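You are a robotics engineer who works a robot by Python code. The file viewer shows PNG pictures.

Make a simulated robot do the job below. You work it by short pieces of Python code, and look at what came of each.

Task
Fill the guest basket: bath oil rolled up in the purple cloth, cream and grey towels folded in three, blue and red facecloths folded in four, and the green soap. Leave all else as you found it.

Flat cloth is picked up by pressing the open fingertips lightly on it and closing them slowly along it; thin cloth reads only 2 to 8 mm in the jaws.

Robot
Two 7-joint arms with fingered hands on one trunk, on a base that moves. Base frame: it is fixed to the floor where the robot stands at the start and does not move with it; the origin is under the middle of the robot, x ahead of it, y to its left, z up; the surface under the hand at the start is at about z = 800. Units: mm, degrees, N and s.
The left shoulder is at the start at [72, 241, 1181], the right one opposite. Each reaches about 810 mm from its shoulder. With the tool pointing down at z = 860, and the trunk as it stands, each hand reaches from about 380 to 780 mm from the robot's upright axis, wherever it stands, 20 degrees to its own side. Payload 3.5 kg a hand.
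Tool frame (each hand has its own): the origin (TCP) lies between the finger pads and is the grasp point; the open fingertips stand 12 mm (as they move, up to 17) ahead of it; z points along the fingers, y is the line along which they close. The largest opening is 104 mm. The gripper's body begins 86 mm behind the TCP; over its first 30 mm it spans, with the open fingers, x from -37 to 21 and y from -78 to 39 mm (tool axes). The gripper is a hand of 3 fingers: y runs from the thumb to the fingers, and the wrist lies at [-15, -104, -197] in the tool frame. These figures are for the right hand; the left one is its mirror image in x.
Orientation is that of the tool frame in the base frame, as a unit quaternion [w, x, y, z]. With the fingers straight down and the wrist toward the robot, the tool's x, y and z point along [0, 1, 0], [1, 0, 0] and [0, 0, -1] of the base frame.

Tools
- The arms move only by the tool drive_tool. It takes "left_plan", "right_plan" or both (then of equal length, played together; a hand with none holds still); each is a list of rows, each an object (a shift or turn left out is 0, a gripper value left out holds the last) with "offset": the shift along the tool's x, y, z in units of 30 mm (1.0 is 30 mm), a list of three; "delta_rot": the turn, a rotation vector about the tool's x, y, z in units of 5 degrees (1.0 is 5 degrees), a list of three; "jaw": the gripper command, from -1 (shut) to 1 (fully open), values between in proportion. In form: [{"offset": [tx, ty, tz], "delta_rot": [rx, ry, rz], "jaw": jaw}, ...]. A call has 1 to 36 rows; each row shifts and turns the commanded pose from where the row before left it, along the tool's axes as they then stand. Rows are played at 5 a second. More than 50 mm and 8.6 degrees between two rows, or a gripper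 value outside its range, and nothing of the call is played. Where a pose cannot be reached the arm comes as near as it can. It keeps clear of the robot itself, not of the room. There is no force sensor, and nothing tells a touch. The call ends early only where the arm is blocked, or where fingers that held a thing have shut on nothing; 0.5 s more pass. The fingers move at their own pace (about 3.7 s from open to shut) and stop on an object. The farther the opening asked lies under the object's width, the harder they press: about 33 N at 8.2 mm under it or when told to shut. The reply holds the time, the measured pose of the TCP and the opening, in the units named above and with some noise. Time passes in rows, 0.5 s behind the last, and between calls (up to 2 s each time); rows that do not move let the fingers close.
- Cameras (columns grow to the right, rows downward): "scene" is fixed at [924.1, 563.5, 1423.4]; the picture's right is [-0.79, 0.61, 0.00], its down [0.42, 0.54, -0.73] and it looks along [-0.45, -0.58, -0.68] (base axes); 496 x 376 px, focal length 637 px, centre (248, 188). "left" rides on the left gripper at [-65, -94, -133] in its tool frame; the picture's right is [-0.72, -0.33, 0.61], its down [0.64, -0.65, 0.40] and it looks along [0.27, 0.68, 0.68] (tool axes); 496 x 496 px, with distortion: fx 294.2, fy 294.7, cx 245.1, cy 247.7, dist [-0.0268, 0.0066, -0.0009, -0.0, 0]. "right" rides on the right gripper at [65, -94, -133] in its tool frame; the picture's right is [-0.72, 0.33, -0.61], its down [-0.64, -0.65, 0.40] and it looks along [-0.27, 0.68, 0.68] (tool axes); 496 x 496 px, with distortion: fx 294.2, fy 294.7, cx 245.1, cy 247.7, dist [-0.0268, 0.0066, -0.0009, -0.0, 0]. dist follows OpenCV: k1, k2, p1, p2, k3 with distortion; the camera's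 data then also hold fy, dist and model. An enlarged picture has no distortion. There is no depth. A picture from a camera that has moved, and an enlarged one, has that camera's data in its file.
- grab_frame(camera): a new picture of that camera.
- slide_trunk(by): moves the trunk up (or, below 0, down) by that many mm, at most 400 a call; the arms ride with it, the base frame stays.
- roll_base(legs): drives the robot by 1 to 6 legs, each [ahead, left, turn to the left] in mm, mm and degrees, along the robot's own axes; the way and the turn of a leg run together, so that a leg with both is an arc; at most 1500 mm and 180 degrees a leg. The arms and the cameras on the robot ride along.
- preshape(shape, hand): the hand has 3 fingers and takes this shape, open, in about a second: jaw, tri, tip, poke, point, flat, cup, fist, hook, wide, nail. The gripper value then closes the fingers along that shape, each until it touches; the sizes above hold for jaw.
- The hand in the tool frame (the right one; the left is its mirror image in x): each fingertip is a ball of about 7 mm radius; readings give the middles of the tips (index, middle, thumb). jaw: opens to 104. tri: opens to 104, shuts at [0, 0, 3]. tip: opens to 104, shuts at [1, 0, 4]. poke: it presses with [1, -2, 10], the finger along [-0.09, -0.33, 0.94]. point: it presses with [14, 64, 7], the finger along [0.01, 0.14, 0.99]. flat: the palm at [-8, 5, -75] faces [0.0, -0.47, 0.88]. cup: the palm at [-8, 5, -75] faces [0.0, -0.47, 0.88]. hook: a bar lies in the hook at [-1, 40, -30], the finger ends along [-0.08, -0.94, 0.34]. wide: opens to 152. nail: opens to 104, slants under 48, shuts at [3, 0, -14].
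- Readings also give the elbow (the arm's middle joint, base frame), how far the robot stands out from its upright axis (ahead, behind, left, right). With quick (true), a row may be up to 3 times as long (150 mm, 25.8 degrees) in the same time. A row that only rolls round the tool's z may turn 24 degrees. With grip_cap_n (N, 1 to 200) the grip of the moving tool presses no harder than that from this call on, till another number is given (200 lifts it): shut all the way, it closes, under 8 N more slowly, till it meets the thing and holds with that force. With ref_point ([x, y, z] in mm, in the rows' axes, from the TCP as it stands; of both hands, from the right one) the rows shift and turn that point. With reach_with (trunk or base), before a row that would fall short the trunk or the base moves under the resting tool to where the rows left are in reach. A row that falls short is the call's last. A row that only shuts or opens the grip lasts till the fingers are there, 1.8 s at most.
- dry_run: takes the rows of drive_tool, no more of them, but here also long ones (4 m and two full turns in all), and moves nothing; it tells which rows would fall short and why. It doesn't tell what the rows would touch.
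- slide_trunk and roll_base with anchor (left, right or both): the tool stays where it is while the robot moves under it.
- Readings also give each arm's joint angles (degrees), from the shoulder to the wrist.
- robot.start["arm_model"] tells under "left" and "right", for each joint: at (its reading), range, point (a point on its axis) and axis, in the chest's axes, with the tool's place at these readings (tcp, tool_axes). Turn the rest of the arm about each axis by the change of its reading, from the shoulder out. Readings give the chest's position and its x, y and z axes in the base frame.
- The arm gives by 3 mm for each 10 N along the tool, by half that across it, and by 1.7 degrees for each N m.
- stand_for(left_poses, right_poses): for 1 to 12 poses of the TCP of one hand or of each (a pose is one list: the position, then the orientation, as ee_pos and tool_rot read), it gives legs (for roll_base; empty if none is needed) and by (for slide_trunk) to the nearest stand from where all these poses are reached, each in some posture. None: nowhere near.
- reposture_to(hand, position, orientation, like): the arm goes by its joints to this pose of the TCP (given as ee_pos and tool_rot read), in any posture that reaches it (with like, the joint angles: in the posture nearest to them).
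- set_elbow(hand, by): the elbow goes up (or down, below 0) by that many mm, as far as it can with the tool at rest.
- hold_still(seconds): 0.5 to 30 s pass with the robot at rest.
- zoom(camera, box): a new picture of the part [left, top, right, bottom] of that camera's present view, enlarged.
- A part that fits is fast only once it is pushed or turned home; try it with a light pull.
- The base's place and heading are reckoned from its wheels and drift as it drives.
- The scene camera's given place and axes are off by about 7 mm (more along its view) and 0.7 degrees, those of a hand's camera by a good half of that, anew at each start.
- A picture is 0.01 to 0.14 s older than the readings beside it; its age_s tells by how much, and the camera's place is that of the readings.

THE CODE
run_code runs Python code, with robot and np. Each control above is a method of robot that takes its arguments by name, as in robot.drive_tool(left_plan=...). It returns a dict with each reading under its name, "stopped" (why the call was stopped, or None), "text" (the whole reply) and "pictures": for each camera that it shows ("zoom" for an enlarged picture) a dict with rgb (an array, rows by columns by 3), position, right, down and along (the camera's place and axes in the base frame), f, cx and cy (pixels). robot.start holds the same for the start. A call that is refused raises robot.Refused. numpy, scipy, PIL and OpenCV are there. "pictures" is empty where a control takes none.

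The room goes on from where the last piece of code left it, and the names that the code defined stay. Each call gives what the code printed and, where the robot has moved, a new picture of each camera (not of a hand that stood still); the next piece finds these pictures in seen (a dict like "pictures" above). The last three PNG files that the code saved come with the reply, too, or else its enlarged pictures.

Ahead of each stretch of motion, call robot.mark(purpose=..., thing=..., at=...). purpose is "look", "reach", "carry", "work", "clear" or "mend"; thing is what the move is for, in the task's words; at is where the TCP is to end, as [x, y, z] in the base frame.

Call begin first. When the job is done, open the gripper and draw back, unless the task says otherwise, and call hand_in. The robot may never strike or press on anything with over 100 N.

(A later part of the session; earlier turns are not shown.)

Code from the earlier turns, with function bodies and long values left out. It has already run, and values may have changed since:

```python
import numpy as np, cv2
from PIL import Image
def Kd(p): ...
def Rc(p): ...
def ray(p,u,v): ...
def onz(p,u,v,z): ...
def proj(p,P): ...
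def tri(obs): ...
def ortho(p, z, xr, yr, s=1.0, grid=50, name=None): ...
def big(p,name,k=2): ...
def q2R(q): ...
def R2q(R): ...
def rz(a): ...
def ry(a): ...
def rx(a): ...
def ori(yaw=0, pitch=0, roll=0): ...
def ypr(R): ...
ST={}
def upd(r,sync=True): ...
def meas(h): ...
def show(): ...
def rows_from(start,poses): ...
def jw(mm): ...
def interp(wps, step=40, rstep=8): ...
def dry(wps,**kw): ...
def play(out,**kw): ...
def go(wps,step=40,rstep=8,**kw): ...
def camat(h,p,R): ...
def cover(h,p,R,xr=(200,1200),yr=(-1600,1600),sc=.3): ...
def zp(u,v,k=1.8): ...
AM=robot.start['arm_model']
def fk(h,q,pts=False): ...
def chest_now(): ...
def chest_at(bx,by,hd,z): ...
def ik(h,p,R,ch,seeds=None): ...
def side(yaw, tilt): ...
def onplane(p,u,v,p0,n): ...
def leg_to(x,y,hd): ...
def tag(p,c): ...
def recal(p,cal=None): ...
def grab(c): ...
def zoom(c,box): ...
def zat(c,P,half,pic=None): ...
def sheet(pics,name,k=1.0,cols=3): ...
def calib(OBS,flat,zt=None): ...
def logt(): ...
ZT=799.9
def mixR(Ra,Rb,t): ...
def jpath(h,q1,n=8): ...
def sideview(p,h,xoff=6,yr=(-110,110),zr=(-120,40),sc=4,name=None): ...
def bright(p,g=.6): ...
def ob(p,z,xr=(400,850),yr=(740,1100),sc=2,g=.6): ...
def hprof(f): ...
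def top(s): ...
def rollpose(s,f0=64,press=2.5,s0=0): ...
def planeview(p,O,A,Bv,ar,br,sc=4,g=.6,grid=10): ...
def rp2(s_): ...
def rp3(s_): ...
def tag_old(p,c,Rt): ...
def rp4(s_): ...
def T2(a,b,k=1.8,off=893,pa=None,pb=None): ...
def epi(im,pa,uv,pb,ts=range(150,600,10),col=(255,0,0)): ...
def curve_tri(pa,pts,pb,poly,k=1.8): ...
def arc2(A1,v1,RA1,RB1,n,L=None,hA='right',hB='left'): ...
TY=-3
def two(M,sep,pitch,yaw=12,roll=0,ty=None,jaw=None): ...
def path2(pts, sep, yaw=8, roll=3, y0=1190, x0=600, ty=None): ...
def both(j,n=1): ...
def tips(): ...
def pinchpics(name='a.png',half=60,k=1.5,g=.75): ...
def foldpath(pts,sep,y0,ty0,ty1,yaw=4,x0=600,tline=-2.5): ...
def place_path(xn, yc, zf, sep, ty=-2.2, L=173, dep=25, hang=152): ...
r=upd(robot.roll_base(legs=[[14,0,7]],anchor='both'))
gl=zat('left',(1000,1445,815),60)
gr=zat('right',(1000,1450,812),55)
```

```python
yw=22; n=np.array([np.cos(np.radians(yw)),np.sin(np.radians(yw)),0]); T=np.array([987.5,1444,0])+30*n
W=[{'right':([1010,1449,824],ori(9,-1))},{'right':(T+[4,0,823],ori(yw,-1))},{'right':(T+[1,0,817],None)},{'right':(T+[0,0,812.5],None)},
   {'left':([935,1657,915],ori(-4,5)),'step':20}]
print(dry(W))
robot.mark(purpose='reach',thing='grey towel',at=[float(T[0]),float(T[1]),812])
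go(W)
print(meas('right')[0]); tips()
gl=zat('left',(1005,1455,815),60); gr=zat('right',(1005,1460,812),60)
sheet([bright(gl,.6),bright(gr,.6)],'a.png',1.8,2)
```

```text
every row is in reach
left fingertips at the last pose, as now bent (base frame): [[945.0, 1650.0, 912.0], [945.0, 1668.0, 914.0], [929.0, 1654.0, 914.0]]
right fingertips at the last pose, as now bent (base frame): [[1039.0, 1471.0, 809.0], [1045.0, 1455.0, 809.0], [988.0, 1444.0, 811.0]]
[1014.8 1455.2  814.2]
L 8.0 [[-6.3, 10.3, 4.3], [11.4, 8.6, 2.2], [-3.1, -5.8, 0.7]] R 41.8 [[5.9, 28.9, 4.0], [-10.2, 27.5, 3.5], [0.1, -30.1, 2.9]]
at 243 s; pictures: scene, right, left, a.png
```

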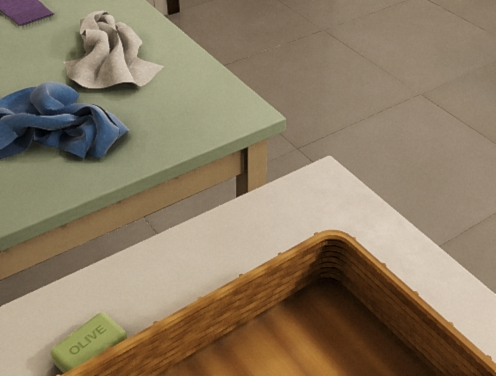

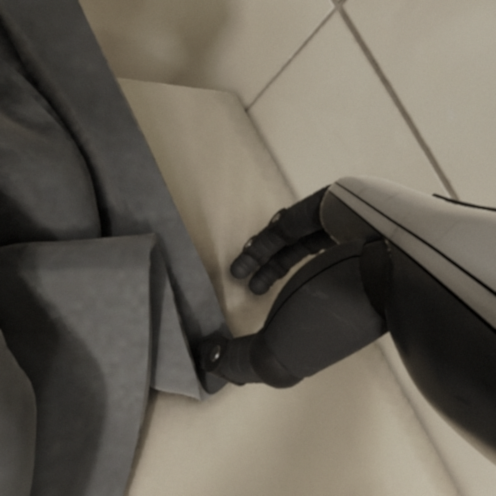

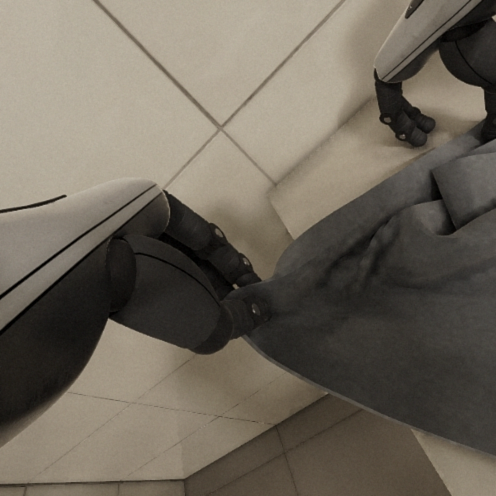

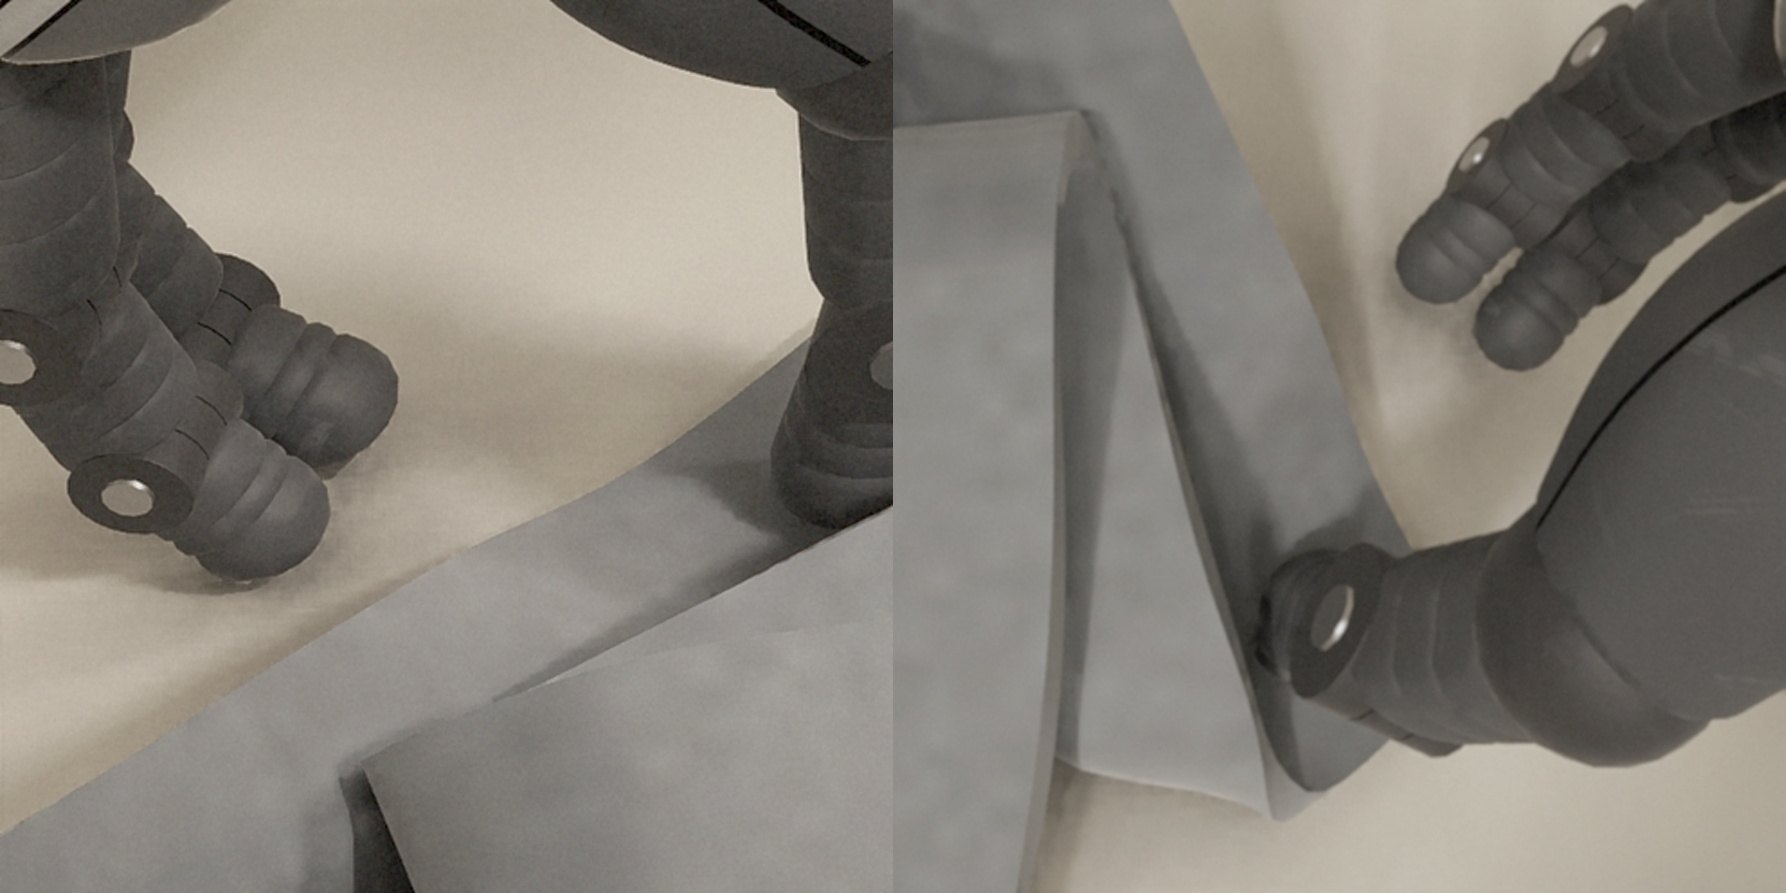

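```python
curve_tri(gl,[(790,350),(700,420),(620,475),(540,515),(450,557),(350,615),(250,682),(100,775)],gr,[(1440-893,600),(1410-893,550),(1375-893,485),(1343-893,400),(1320-893,325),(1270-893,215),(1220-893,100),(1170-893,0)])
p,R=meas('right'); print([ (p+R@np.array(t)).round(1) for t in ST['right_fingertips']])
```

```text
(790, 350) [1011.5 1431.4  802. ] 1.3
(700, 420) [1011.6 1442.4  803.2] 0.1
(620, 475) [1009.8 1453.6  807.5] 0.1
(540, 515) [1007.1 1464.9  814.8] 0.3
(450, 557) [1005.6 1476.1  821.3] 0.1
(350, 615) [1000.9 1490.5  830.7] 0.1
(250, 682) [1001.9 1501.6  832.3] 0.1
(100, 775) [1004.7 1517.7  834. ] 7.6
[array([1039.3, 1471.5,  809.7]), array([1044.1, 1456. ,  810.2]), array([ 986.8, 1444. ,  811.9])]
at 243 s; pictures: none, as the robot has not moved
```

```python
Th=np.array([987.2,1444.2,0])
def thumbpose(yw,op,z,pt=-2.5):
    n=np.array([np.cos(np.radians(yw)),np.sin(np.radians(yw)),0]); return (Th+n*(op/2+9)+[0,0,z],ori(yw,pt))
W=[{'right':thumbpose(28,42,812)},{'right':thumbpose(34,42,811.6)}]
for op in (36,30,24,18,13): W.append({'right':thumbpose(34,op,811.6)+(jw(op),)})
W+=[{'right':thumbpose(34,7,811.6)+(-1,)},{'right':thumbpose(34,2,811.8)+(-1,)},{'right':(None,None,-1),'n':2}]
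t=dry(W[:2]); print(t)
if t.startswith('every'):
    go(W,grip_cap_n=16)
    print(meas('right')[0]); tips()
    gl=zat('left',(995,1455,815),60); gr=zat('right',meas('right')[0],60)
    sheet([bright(gl,.6),bright(gr,.6)],'a.png',1.8,2)
```

```text
right hand would fall short: row 2 (row 2: the arm is stretched; short by 2.0 mm and 3.0 degrees; the last pose is in reach with the trunk moved by -150.0 mm; with reach_with the robot looks for a place from which the rows are in reach)
right fingertips at the last pose, as now bent (base frame): [[1031.0, 1481.0, 807.0], [1041.0, 1467.0, 807.0], [988.0, 1444.0, 810.0]]
at 243 s; pictures: scene
```

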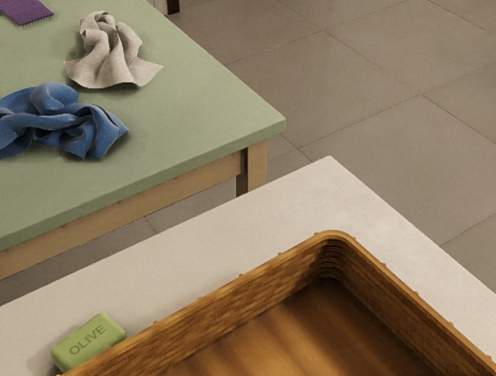

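```python
W=[]
for yw,op in ((25,37),(29,32),(33,27),(36,22),(36,17),(36,13)): W.append({'right':thumbpose(yw,op,811.7)+(jw(op),)})
W+=[{'right':thumbpose(36,7,811.7)+(-1,)},{'right':thumbpose(36,2,811.8)+(-1,)},{'right':(None,None,-1),'n':2}]
t=dry(W[:8]); print(t)
if t.startswith('every'):
    go(W,grip_cap_n=16)
    print(meas('right')[0]); tips()
    gl=zat('left',(995,1455,815),60); gr=zat('right',meas('right')[0],60)
    sheet([bright(gl,.6),bright(gr,.6)],'a.png',1.8,2)
```

```text
right hand would fall short: row 4 (row 4: the arm is stretched; short by 1.0 mm and 3.0 degrees; another posture of the arm reaches the last pose; with reach_with the robot looks for a place from which the rows are in reach)
right fingertips at the last pose, as now bent (base frame): [[1014.0, 1471.0, 807.0], [1024.0, 1457.0, 807.0], [971.0, 1433.0, 811.0]]
at 243 s; pictures: scene
```

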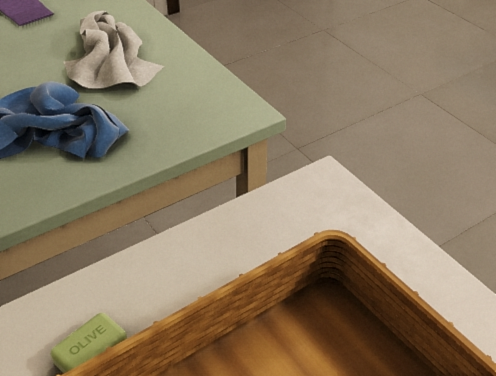

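```python
for ymax,pt in ((33,-1.5),(31,-1.5),(29,-1.5)):
    W=[]
    for yw,op in ((25,37),(28,32),(ymax-1,27),(ymax,22),(ymax,17),(ymax,13)): W.append({'right':thumbpose(min(yw,ymax),op,811.4,pt)+(jw(op),)})
    W+=[{'right':thumbpose(ymax,7,811.4,pt)+(-1,)},{'right':thumbpose(ymax,2,811.6,pt)+(-1,)},{'right':(None,None,-1),'n':2}]
    t=dry(W[:8]); print(ymax,t[:150])
    if t.startswith('every'): break
if t.startswith('every'):
    go(W,grip_cap_n=16)
    print(meas('right')[0]); tips()
    gl=zat('left',(995,1455,815),60); gr=zat('right',meas('right')[0],60)
    sheet([bright(gl,.6),bright(gr,.6)],'a.png',1.8,2)
```

```text
33 every row is in reach
right fingertips at the last pose, as now bent (base frame): [[1015.0, 1470.0, 807.0], [1025.0, 1455.0, 807.0], [971.0, 1433.0, 
[ 995.4 1450.6  814.8]
L 8.0 [[-6.3, 10.3, 4.3], [11.4, 8.6, 2.2], [-3.1, -5.8, 0.7]] R 0.0 [[7.0, 4.9, 4.9], [-10.7, 4.7, 4.9], [0.2, -10.5, 4.5]]
at 246 s; pictures: scene, right, a.png
```

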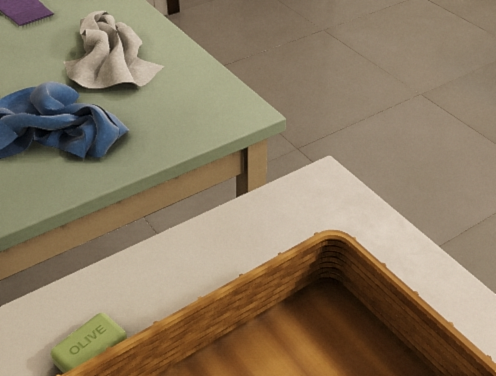

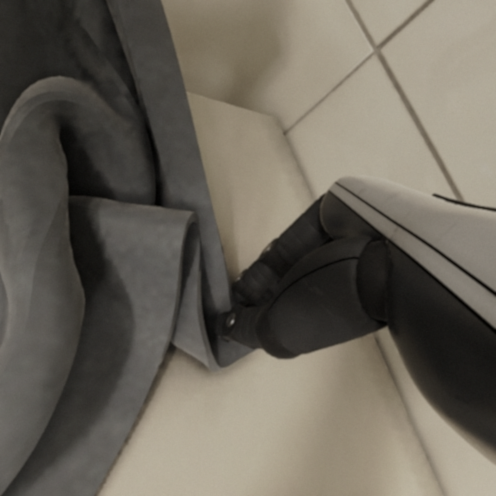

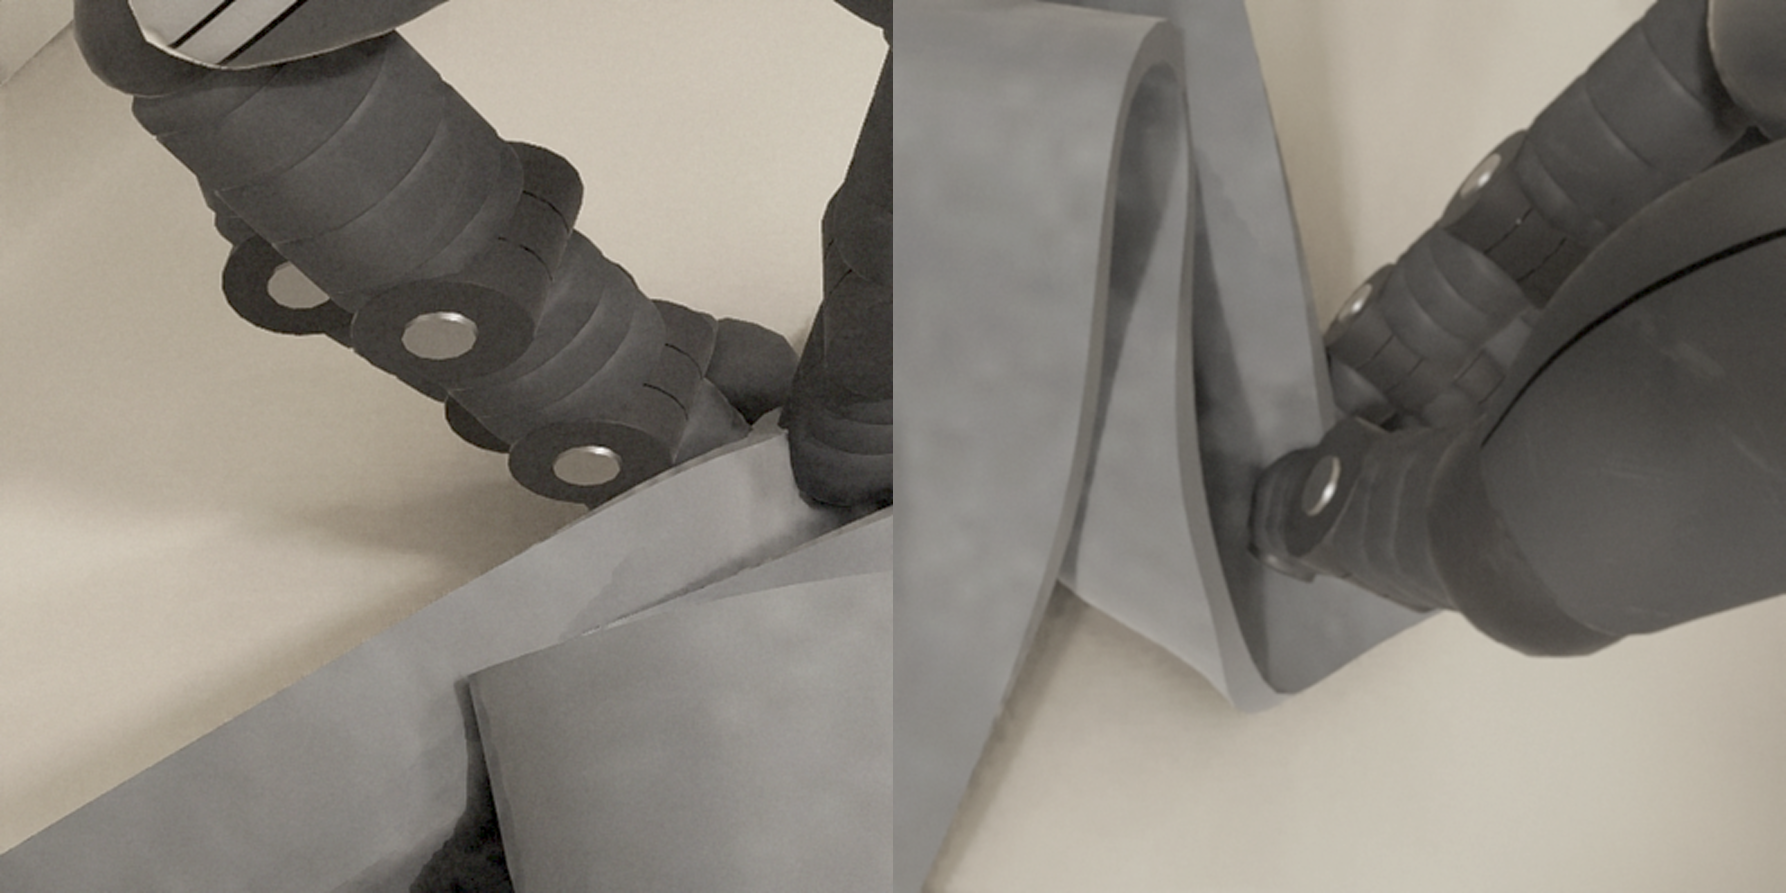

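```python
robot.mark(purpose='carry',thing='grey towel',at=[945,1425,900])
W=[{'right':([992,1449,824],ori(31,0)),'step':8},{'right':([980,1440,860],ori(22,3)),'left':([925,1662,920],ori(-4,5)),'step':15},{'right':([960,1428,900],ori(12,5)),'left':([915,1666,925],ori(-4,5)),'step':20}]
go(W); tips()
pinchpics('b.png',half=50)
big(dict(rgb=bright(zat('left',meas('right')[0],60),.6)),'a.png',1.6)
```

```text
L 8.0 [[-6.3, 10.3, 4.3], [11.4, 8.6, 2.2], [-3.1, -5.8, 0.7]] R 0.0 [[2.1, 5.1, 4.0], [-11.2, 3.8, 4.3], [-2.8, -10.5, 4.0]]
at 248 s; pictures: scene, right, left, b.png, a.png
```

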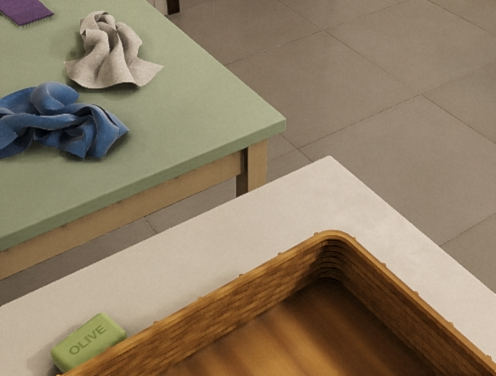

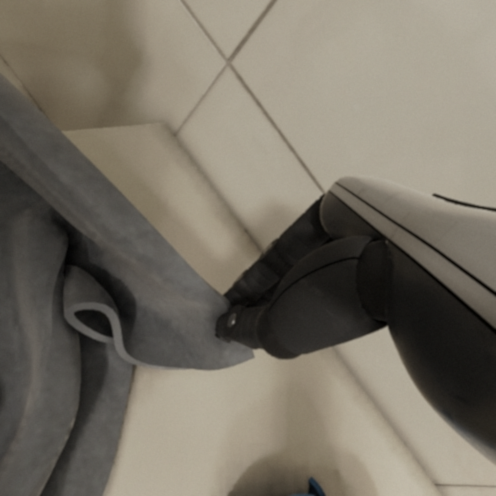

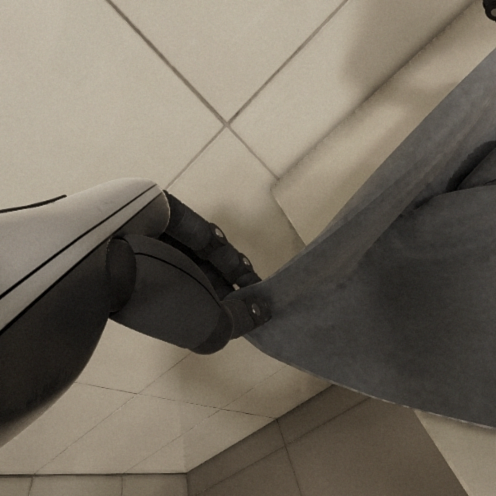

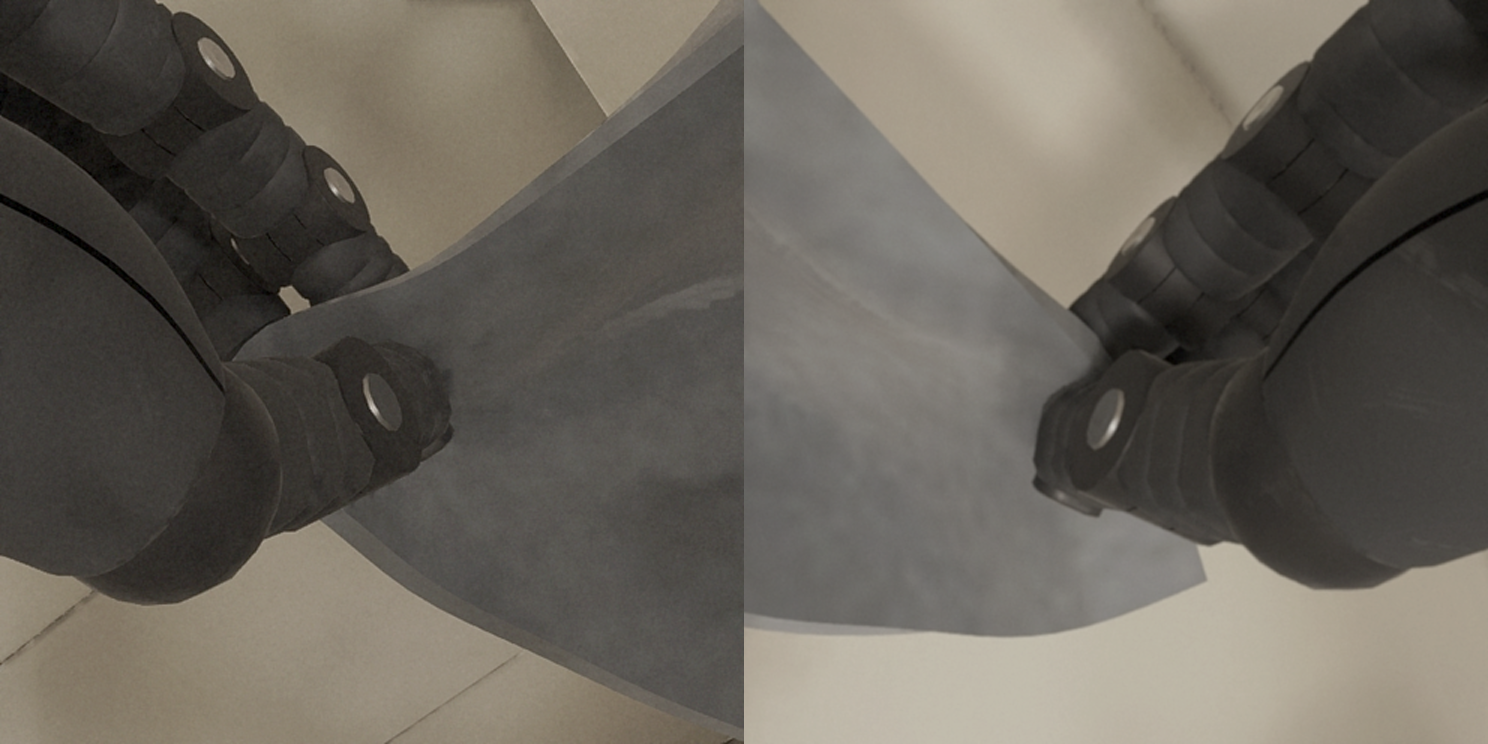

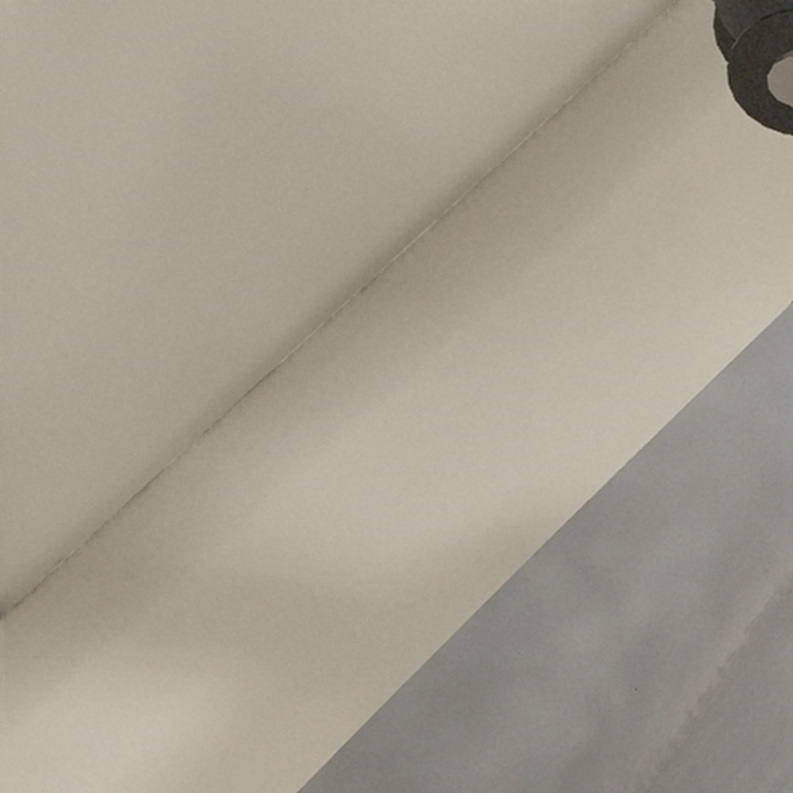

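```python
robot.mark(purpose='carry',thing='grey towel',at=[735,1445,1338])
W=[two([905,1548,985],240,6,7,2,ty=10),two([830,1553,1100],240,6,8,3,ty=10),two([745,1562,1217],240,5,8,3,ty=10.3)]
t=dry(W); print(t)
if t.startswith('every'):
    go(W,step=30); tips()
    upd(robot.slide_trunk(by=121)); show(); tips()
    pinchpics('b.png',half=50)
```

```text
every row is in reach
left fingertips at the last pose, as now bent (base frame): [[734.0, 1674.0, 1214.0], [732.0, 1692.0, 1215.0], [717.0, 1676.0, 1216.0]]
right fingertips at the last pose, as now bent (base frame): [[769.0, 1447.0, 1214.0], [773.0, 1434.0, 1213.0], [757.0, 1438.0, 1212.0]]
L 8.0 [[-6.3, 10.3, 4.3], [11.4, 8.6, 2.2], [-3.1, -5.8, 0.7]] R 0.0 [[2.1, 5.1, 4.0], [-11.2, 3.8, 4.3], [-2.8, -10.5, 4.0]]
left [ 724.1 1679.9 1336.6] ypr [ 2.1  4.9 -2.6] open 8.0 jaw q [111.7, 6.3, -48.4, 78.4, 57.3, -111.4, 50.3] elb [515.0, 1876.0, 1325.0]
right [ 766.3 1443.5 1337.8] ypr [18.4  5.1  3. ] open 0.0 jaw q [106.6, 34.0, -40.6, 89.4, 67.6, -112.1, 35.2] elb [595.0, 1235.0, 1294.0]
base [219.1, 1570.0, 10.3] trunk [-323.0, 431.0] chest [258.3, 1574.2, 1228.1] t 254.0 stopped None
L 8.0 [[-6.3, 10.3, 4.3], [11.4, 8.6, 2.2], [-3.1, -5.8, 0.7]] R 0.0 [[2.1, 5.1, 4.0], [-11.2, 3.8, 4.3], [-2.8, -10.5, 4.0]]
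at 255 s; pictures: scene, right, left, b.png
```

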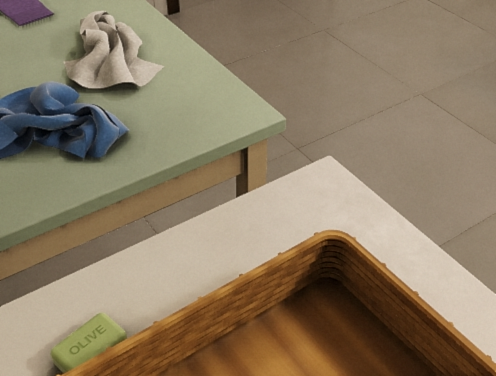

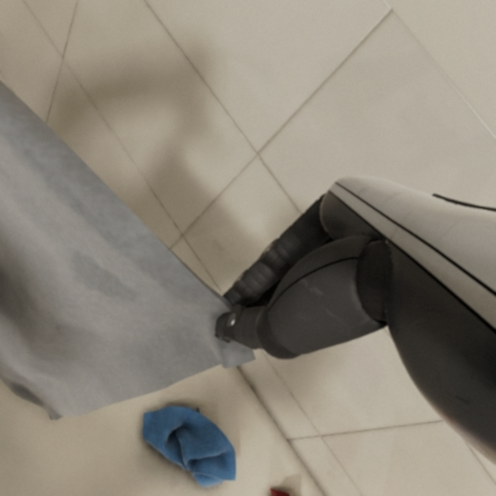

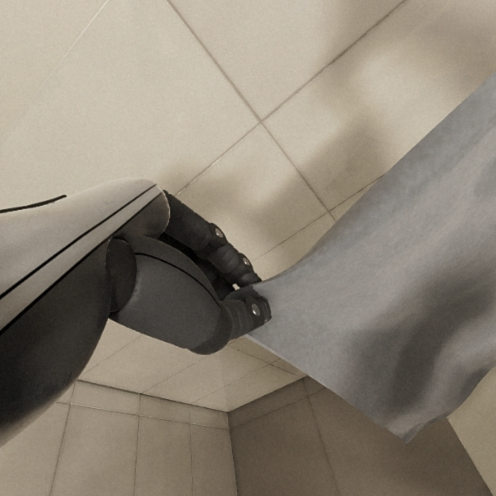

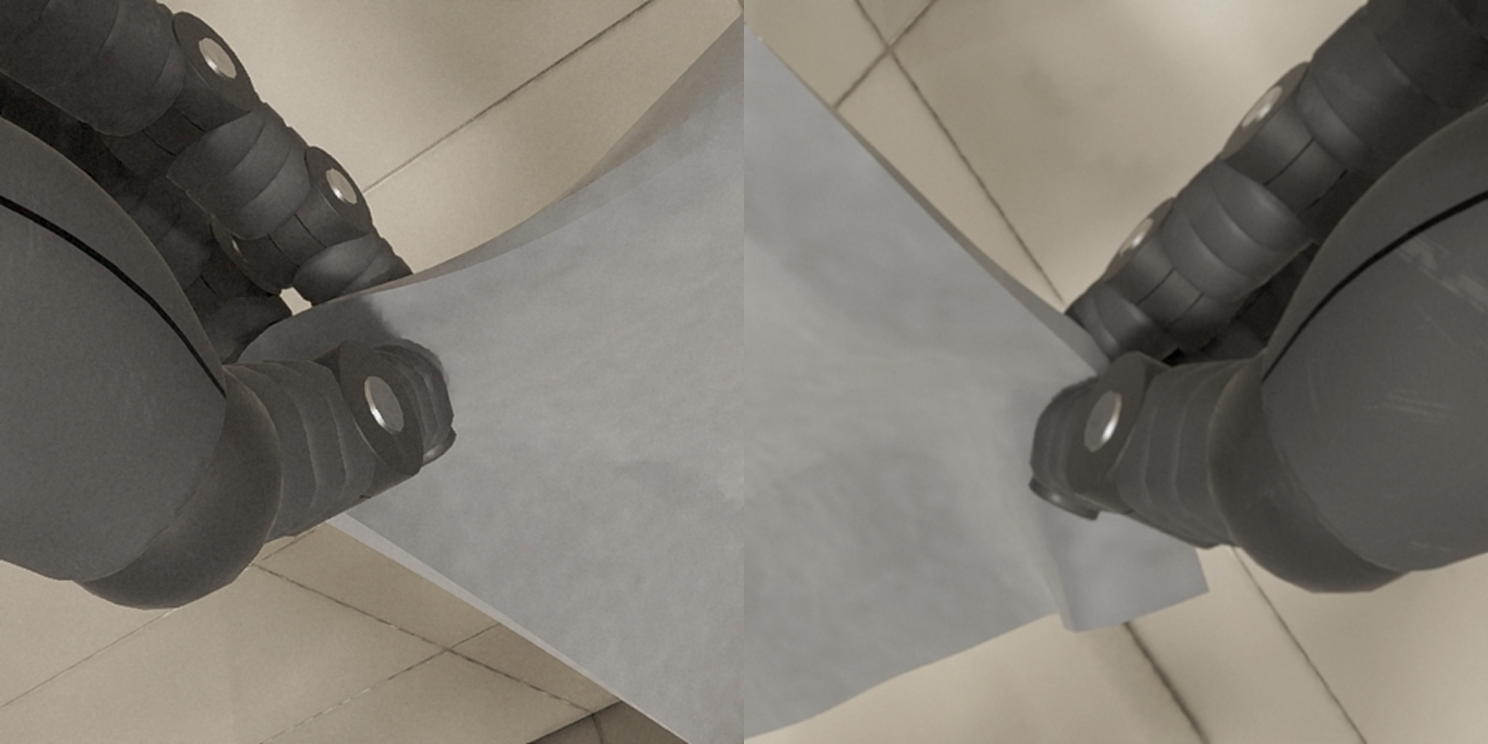

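```python
pl=grab('left'); pr=grab('right')
pL,pR=meas('left')[0],meas('right')[0]; w=(pL-pR)/np.linalg.norm(pL-pR); nn=np.cross(w,[0,0,1])
for p,uv in ((pl,(408,440)),(pr,(52,419))):
    o,rr=ray(p,*uv)
    print([ (zz,(onz(p,*uv,zz)-pR)@w.round(3),round((onz(p,*uv,zz)-pR)@nn)) for zz in (900,870,840)])
robot.mark(purpose='carry',thing='grey towel',at=[630,1175,1338])
upd(robot.roll_base(legs=[leg_to(108,1210,-3)])); show(); tips()
pl=grab('left'); pr=grab('right')
Image.fromarray(np.hstack([ob(pl,ZT,(350,1150),(800,1700),1.0),ob(pr,ZT,(350,1150),(800,1700),1.0)])).save('a.png')
```

```text
[(900, np.float64(287.2410142757224), -25), (870, np.float64(292.0333134786607), -20), (840, np.float64(296.82561268159907), -15)]
[(900, np.float64(9.720504374079177), -19), (870, np.float64(8.010982854703544), -14), (840, np.float64(6.301461335328153), -9)]
left [ 617.7 1199.3 1338.1] ypr [-11.1   5.   -2.8] open 8.0 jaw q [111.8, 6.3, -48.3, 78.5, 57.4, -111.4, 50.5] elb [460.0, 1439.0, 1325.0]
right [ 604.9  959.8 1338.9] ypr [5.3 5.2 3. ] open 0.0 jaw q [106.7, 33.9, -40.7, 89.3, 67.6, -112.1, 35.2] elb [392.0, 796.0, 1294.0]
base [104.5, 1209.4, -3.0] trunk [-322.0, 432.0] chest [140.8, 1203.4, 1228.3] t 260.3 stopped None
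L 8.0 [[-6.3, 10.3, 4.3], [11.4, 8.6, 2.2], [-3.1, -5.8, 0.7]] R 0.0 [[2.1, 5.1, 4.0], [-11.2, 3.8, 4.3], [-2.8, -10.5, 4.0]]
at 261 s; pictures: scene, right, left, a.png
```

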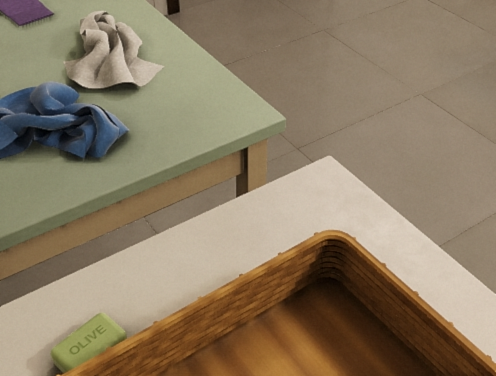

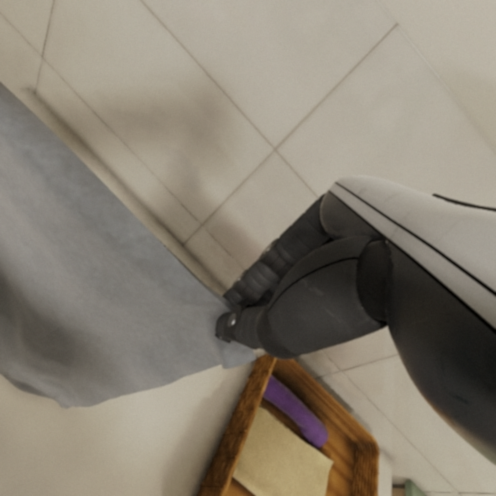

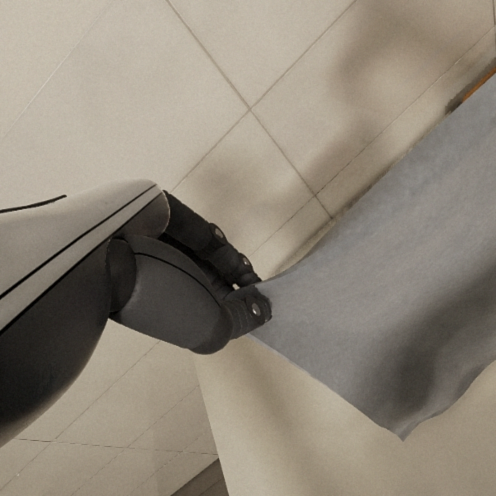

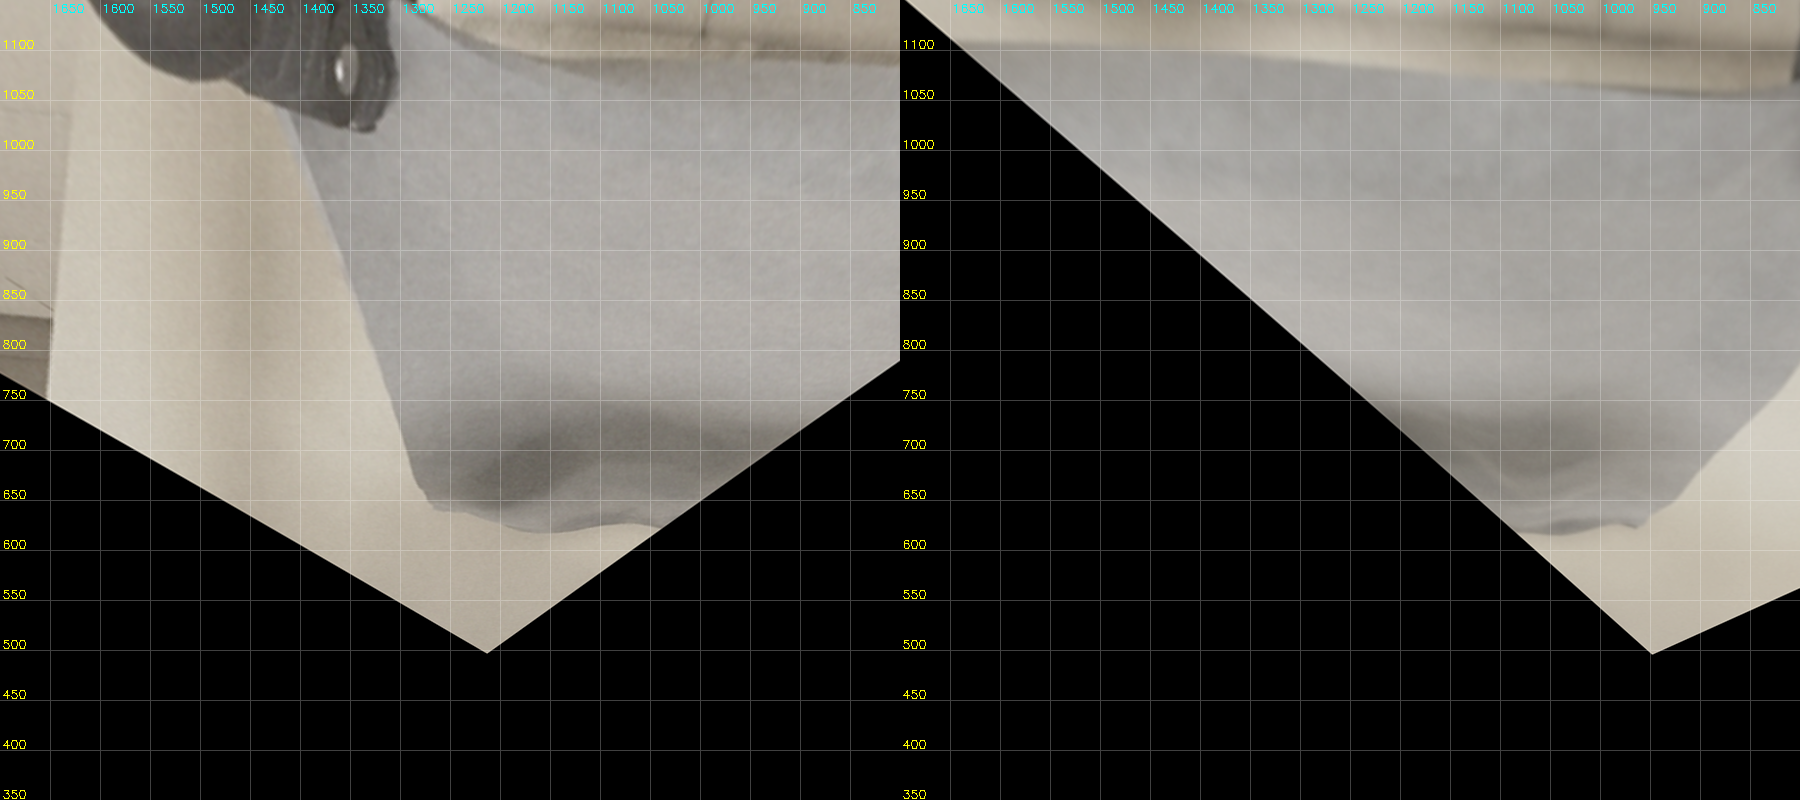

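```python
pL,pR=meas('left')[0],meas('right')[0]; w=(pL-pR)/np.linalg.norm(pL-pR); M=(pL+pR)/2
pl=grab('left'); pr=grab('right')
a=planeview(pl,M-[3,0,0],-w,[0,0,1],(-220,220),(-560,40),sc=1.6,grid=50); b=planeview(pr,M-[3,0,0],-w,[0,0,1],(-220,220),(-560,40),sc=1.6,grid=50)
Image.fromarray(np.hstack([a,b])).save('a.png')
zl=zoom('left',[330,330,496,496]); zr=zoom('right',[0,330,166,496])
sheet([bright(zl,.8),bright(zr,.8)],'b.png',1.8,2)
print(M,w)
```

```text
[ 611.3  1079.55 1338.5 ] [ 0.05336821  0.99856933 -0.00333551]
at 264 s; pictures: a.png, b.png
```

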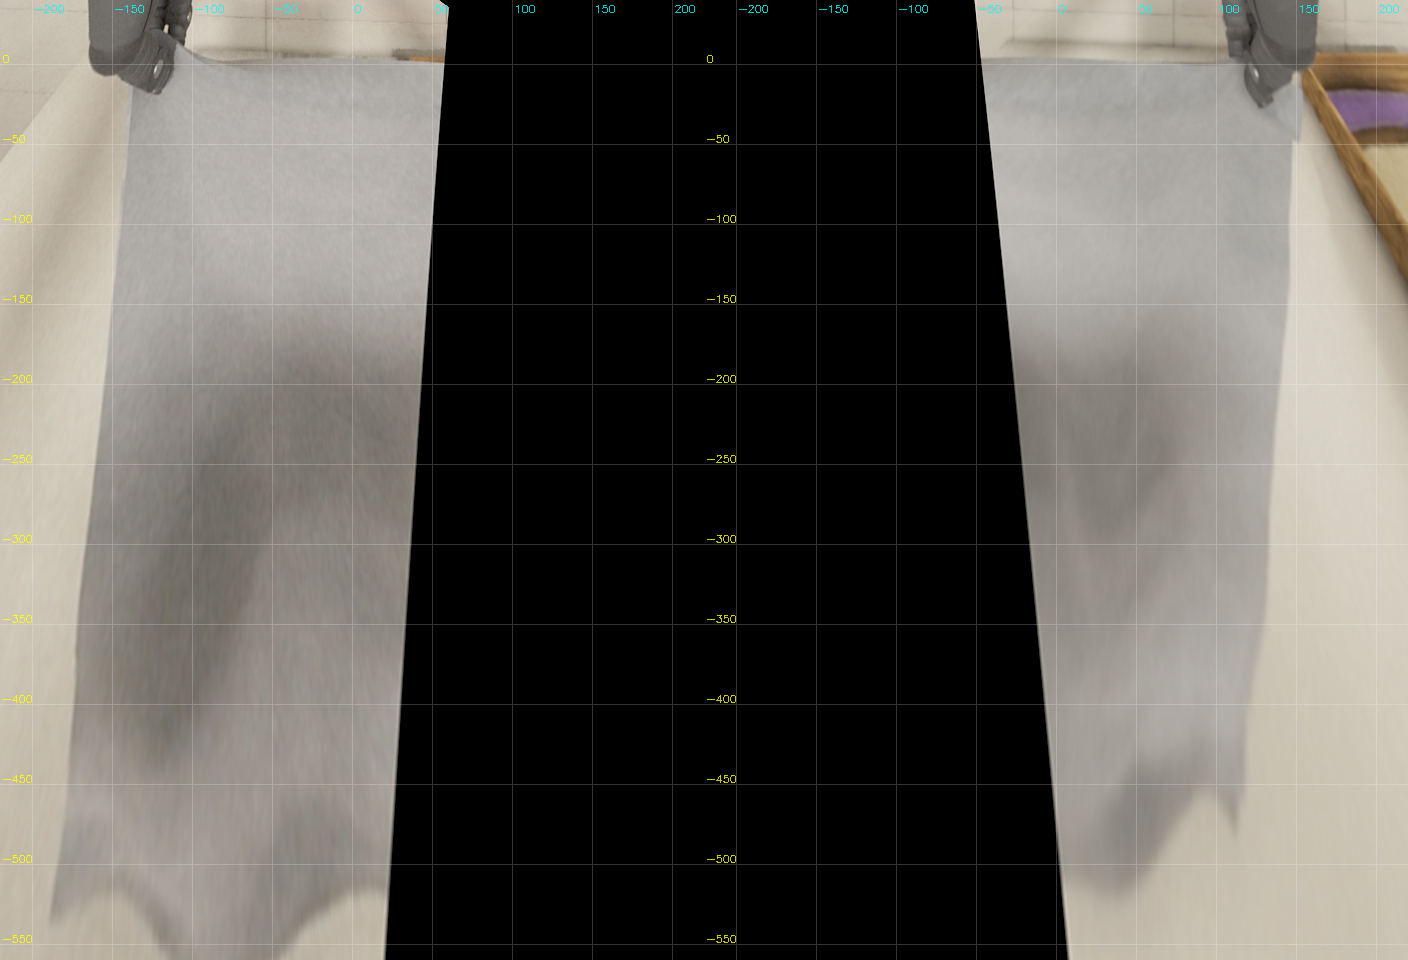

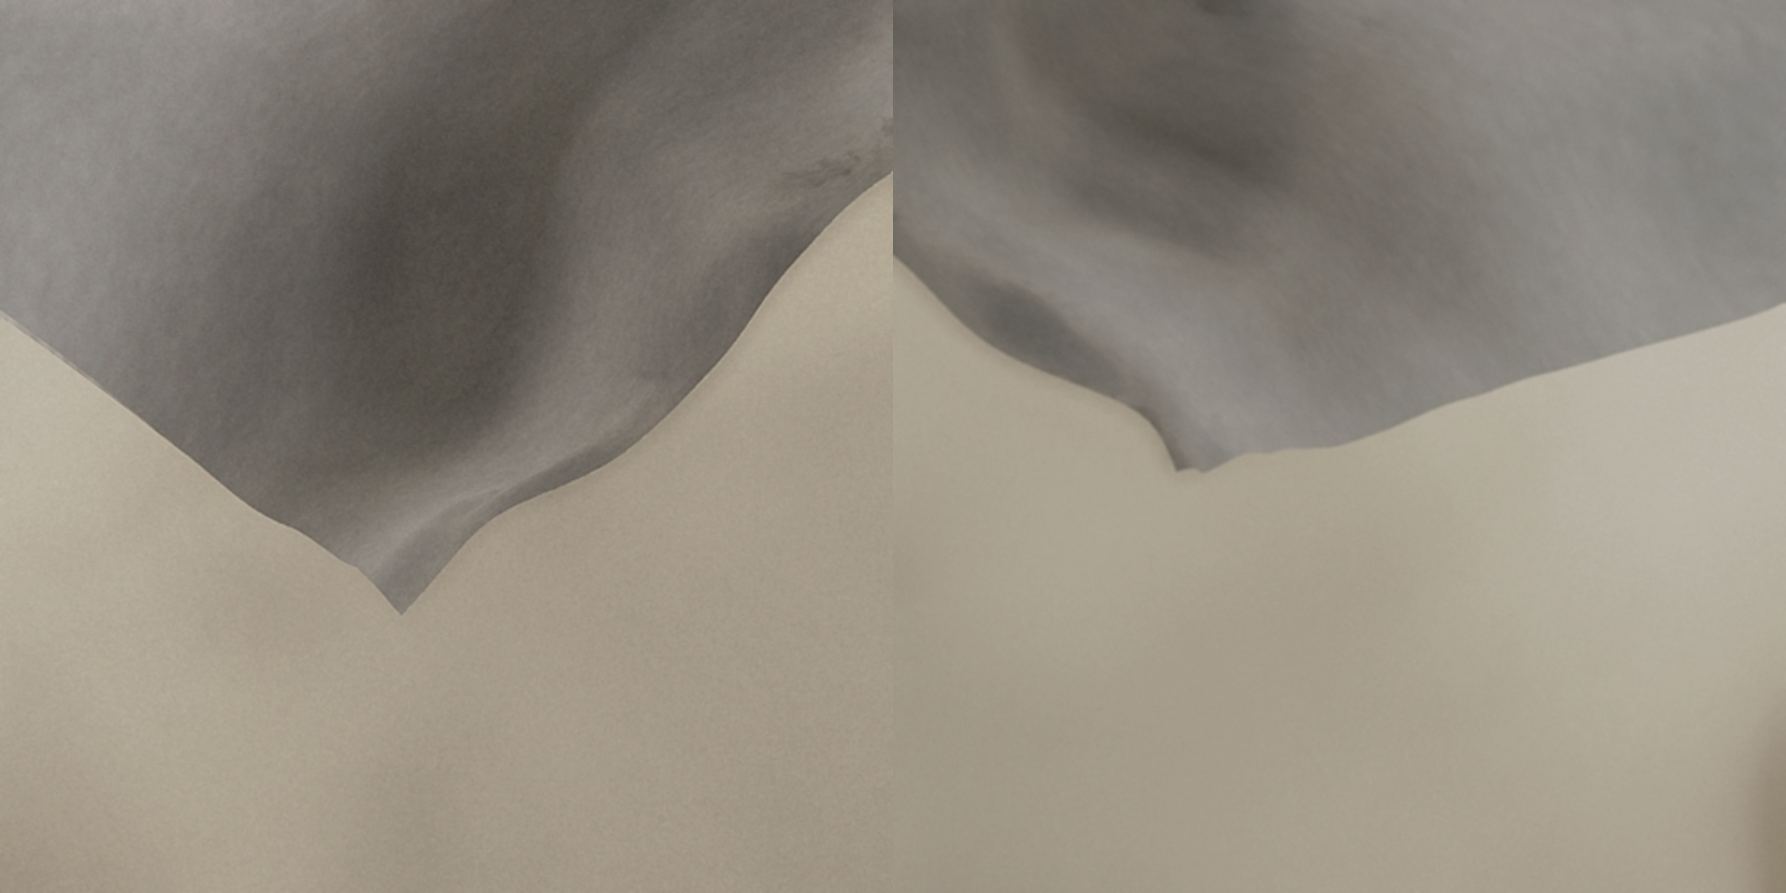

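```python
def path2s(pts,sep,d,yaw=8,roll=3,y0=1180,x0=600,ty=None):
    # pts: (x,z,pitch,ang): ang = direction of the cloth's run into the hands (0 up, 90 forward, -90 backward); right hand leads by d
    ty=TY if ty is None else ty; W=[]
    for x,z_,pt,ang in pts:
        w=two([x,y0+(x-x0)*np.tan(np.radians(ty)),z_],sep,pt,yaw,roll,ty)
        t=rz(ty)@np.array([np.sin(np.radians(ang)),0,np.cos(np.radians(ang))])
        w['right']=(w['right'][0]+t*d/2,)+w['right'][1:]; w['left']=(w['left'][0]-t*d/2,)+w['left'][1:]
        W.append(w)
    return W
W=path2s([(445,1330,3,0)],240,20)
print(dry(W))
print(dry(W+path2s([(539,1226,5,3),(660,1105,5,10),(781,984,5,20),(853,983,0,40)],240,20)))
```

```text
every row is in reach
left fingertips at the last pose, as now bent (base frame): [[460.0, 1300.0, 1317.0], [463.0, 1318.0, 1318.0], [445.0, 1307.0, 1319.0]]
right fingertips at the last pose, as now bent (base frame): [[443.0, 1071.0, 1336.0], [444.0, 1058.0, 1335.0], [430.0, 1065.0, 1335.0]]
left hand would fall short: row 5 (row 5: the arm is stretched; short by 10.0 mm and 1.0 degrees; the last pose is in reach with the trunk moved by -50.0 mm; with reach_with the robot looks for a place from which the rows are in reach)
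right hand would fall short: row 5 (row 5: the arm is stretched; short by 21.0 mm and 1.0 degrees; the last pose is in reach with the trunk moved by -100.0 mm; with reach_with the robot looks for a place from which the rows are in reach)
left fingertips at the last pose, as now bent (base frame): [[862.0, 1279.0, 971.0], [864.0, 1297.0, 972.0], [847.0, 1285.0, 974.0]]
right fingertips at the last pose, as now bent (base frame): [[857.0, 1049.0, 987.0], [859.0, 1037.0, 986.0], [844.0, 1043.0, 986.0]]
at 264 s; pictures: scene
```

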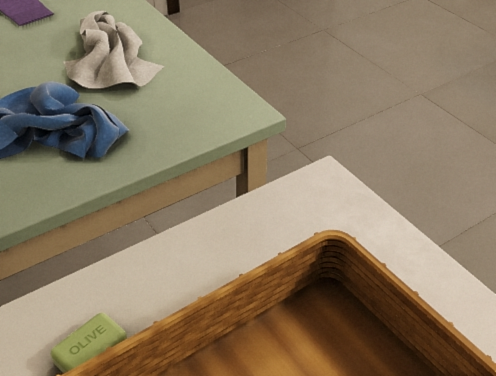

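```python
robot.mark(purpose='work',thing='grey towel',at=[440,1068,1340])
W=path2s([(590,1338,4,0)],240,6,y0=1095)+path2s([(470,1334,3,0)],240,18,y0=1168)+path2s([(445,1330,3,0)],240,20)
W[0]['step']=14; W[2]['step']=10
go(W,step=24); show(); tips()
def hangview(name='a.png'):
    pL,pR=meas('left')[0],meas('right')[0]; w=(pL-pR)*[1,1,0]; w/=np.linalg.norm(w); M=(pL+pR)/2
    pl=grab('left'); pr=grab('right')
    a=planeview(pl,M-[3,0,0],-w,[0,0,1],(-220,220),(-560,40),sc=1.6,grid=50); b=planeview(pr,M-[3,0,0],-w,[0,0,1],(-220,220),(-560,40),sc=1.6,grid=50)
    Image.fromarray(np.hstack([a,b])).save(name); return pl,pr
pl,pr=hangview()
Image.fromarray(np.hstack([ob(pl,ZT,(300,600),(950,1450),1.6),ob(pr,ZT,(300,600),(950,1450),1.6)])).save('b.png')
```

```text
left [ 451.7 1307.9 1319.5] ypr [-11.    3.1  -3. ] open 4.9 jaw q [136.6, 40.7, -68.8, 119.6, 102.8, -101.1, 76.9] elb [364.0, 1609.0, 1394.0]
right [ 439.  1068.7 1339.4] ypr [4.9 3.1 3. ] open 0.0 jaw q [139.7, 39.3, -70.1, 115.4, 104.3, -101.3, 74.6] elb [313.0, 783.0, 1406.0]
base [104.4, 1209.0, -3.0] trunk [-322.0, 432.0] chest [140.7, 1203.4, 1228.8] t 267.3 stopped None
L 4.9 [[-6.1, 8.6, 4.1], [10.4, 7.5, 3.1], [-3.1, -7.0, 2.1]] R 0.0 [[2.1, 5.1, 4.0], [-11.2, 3.8, 4.3], [-2.8, -10.5, 4.0]]
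at 268 s; pictures: scene, right, left, a.png, b.png
```

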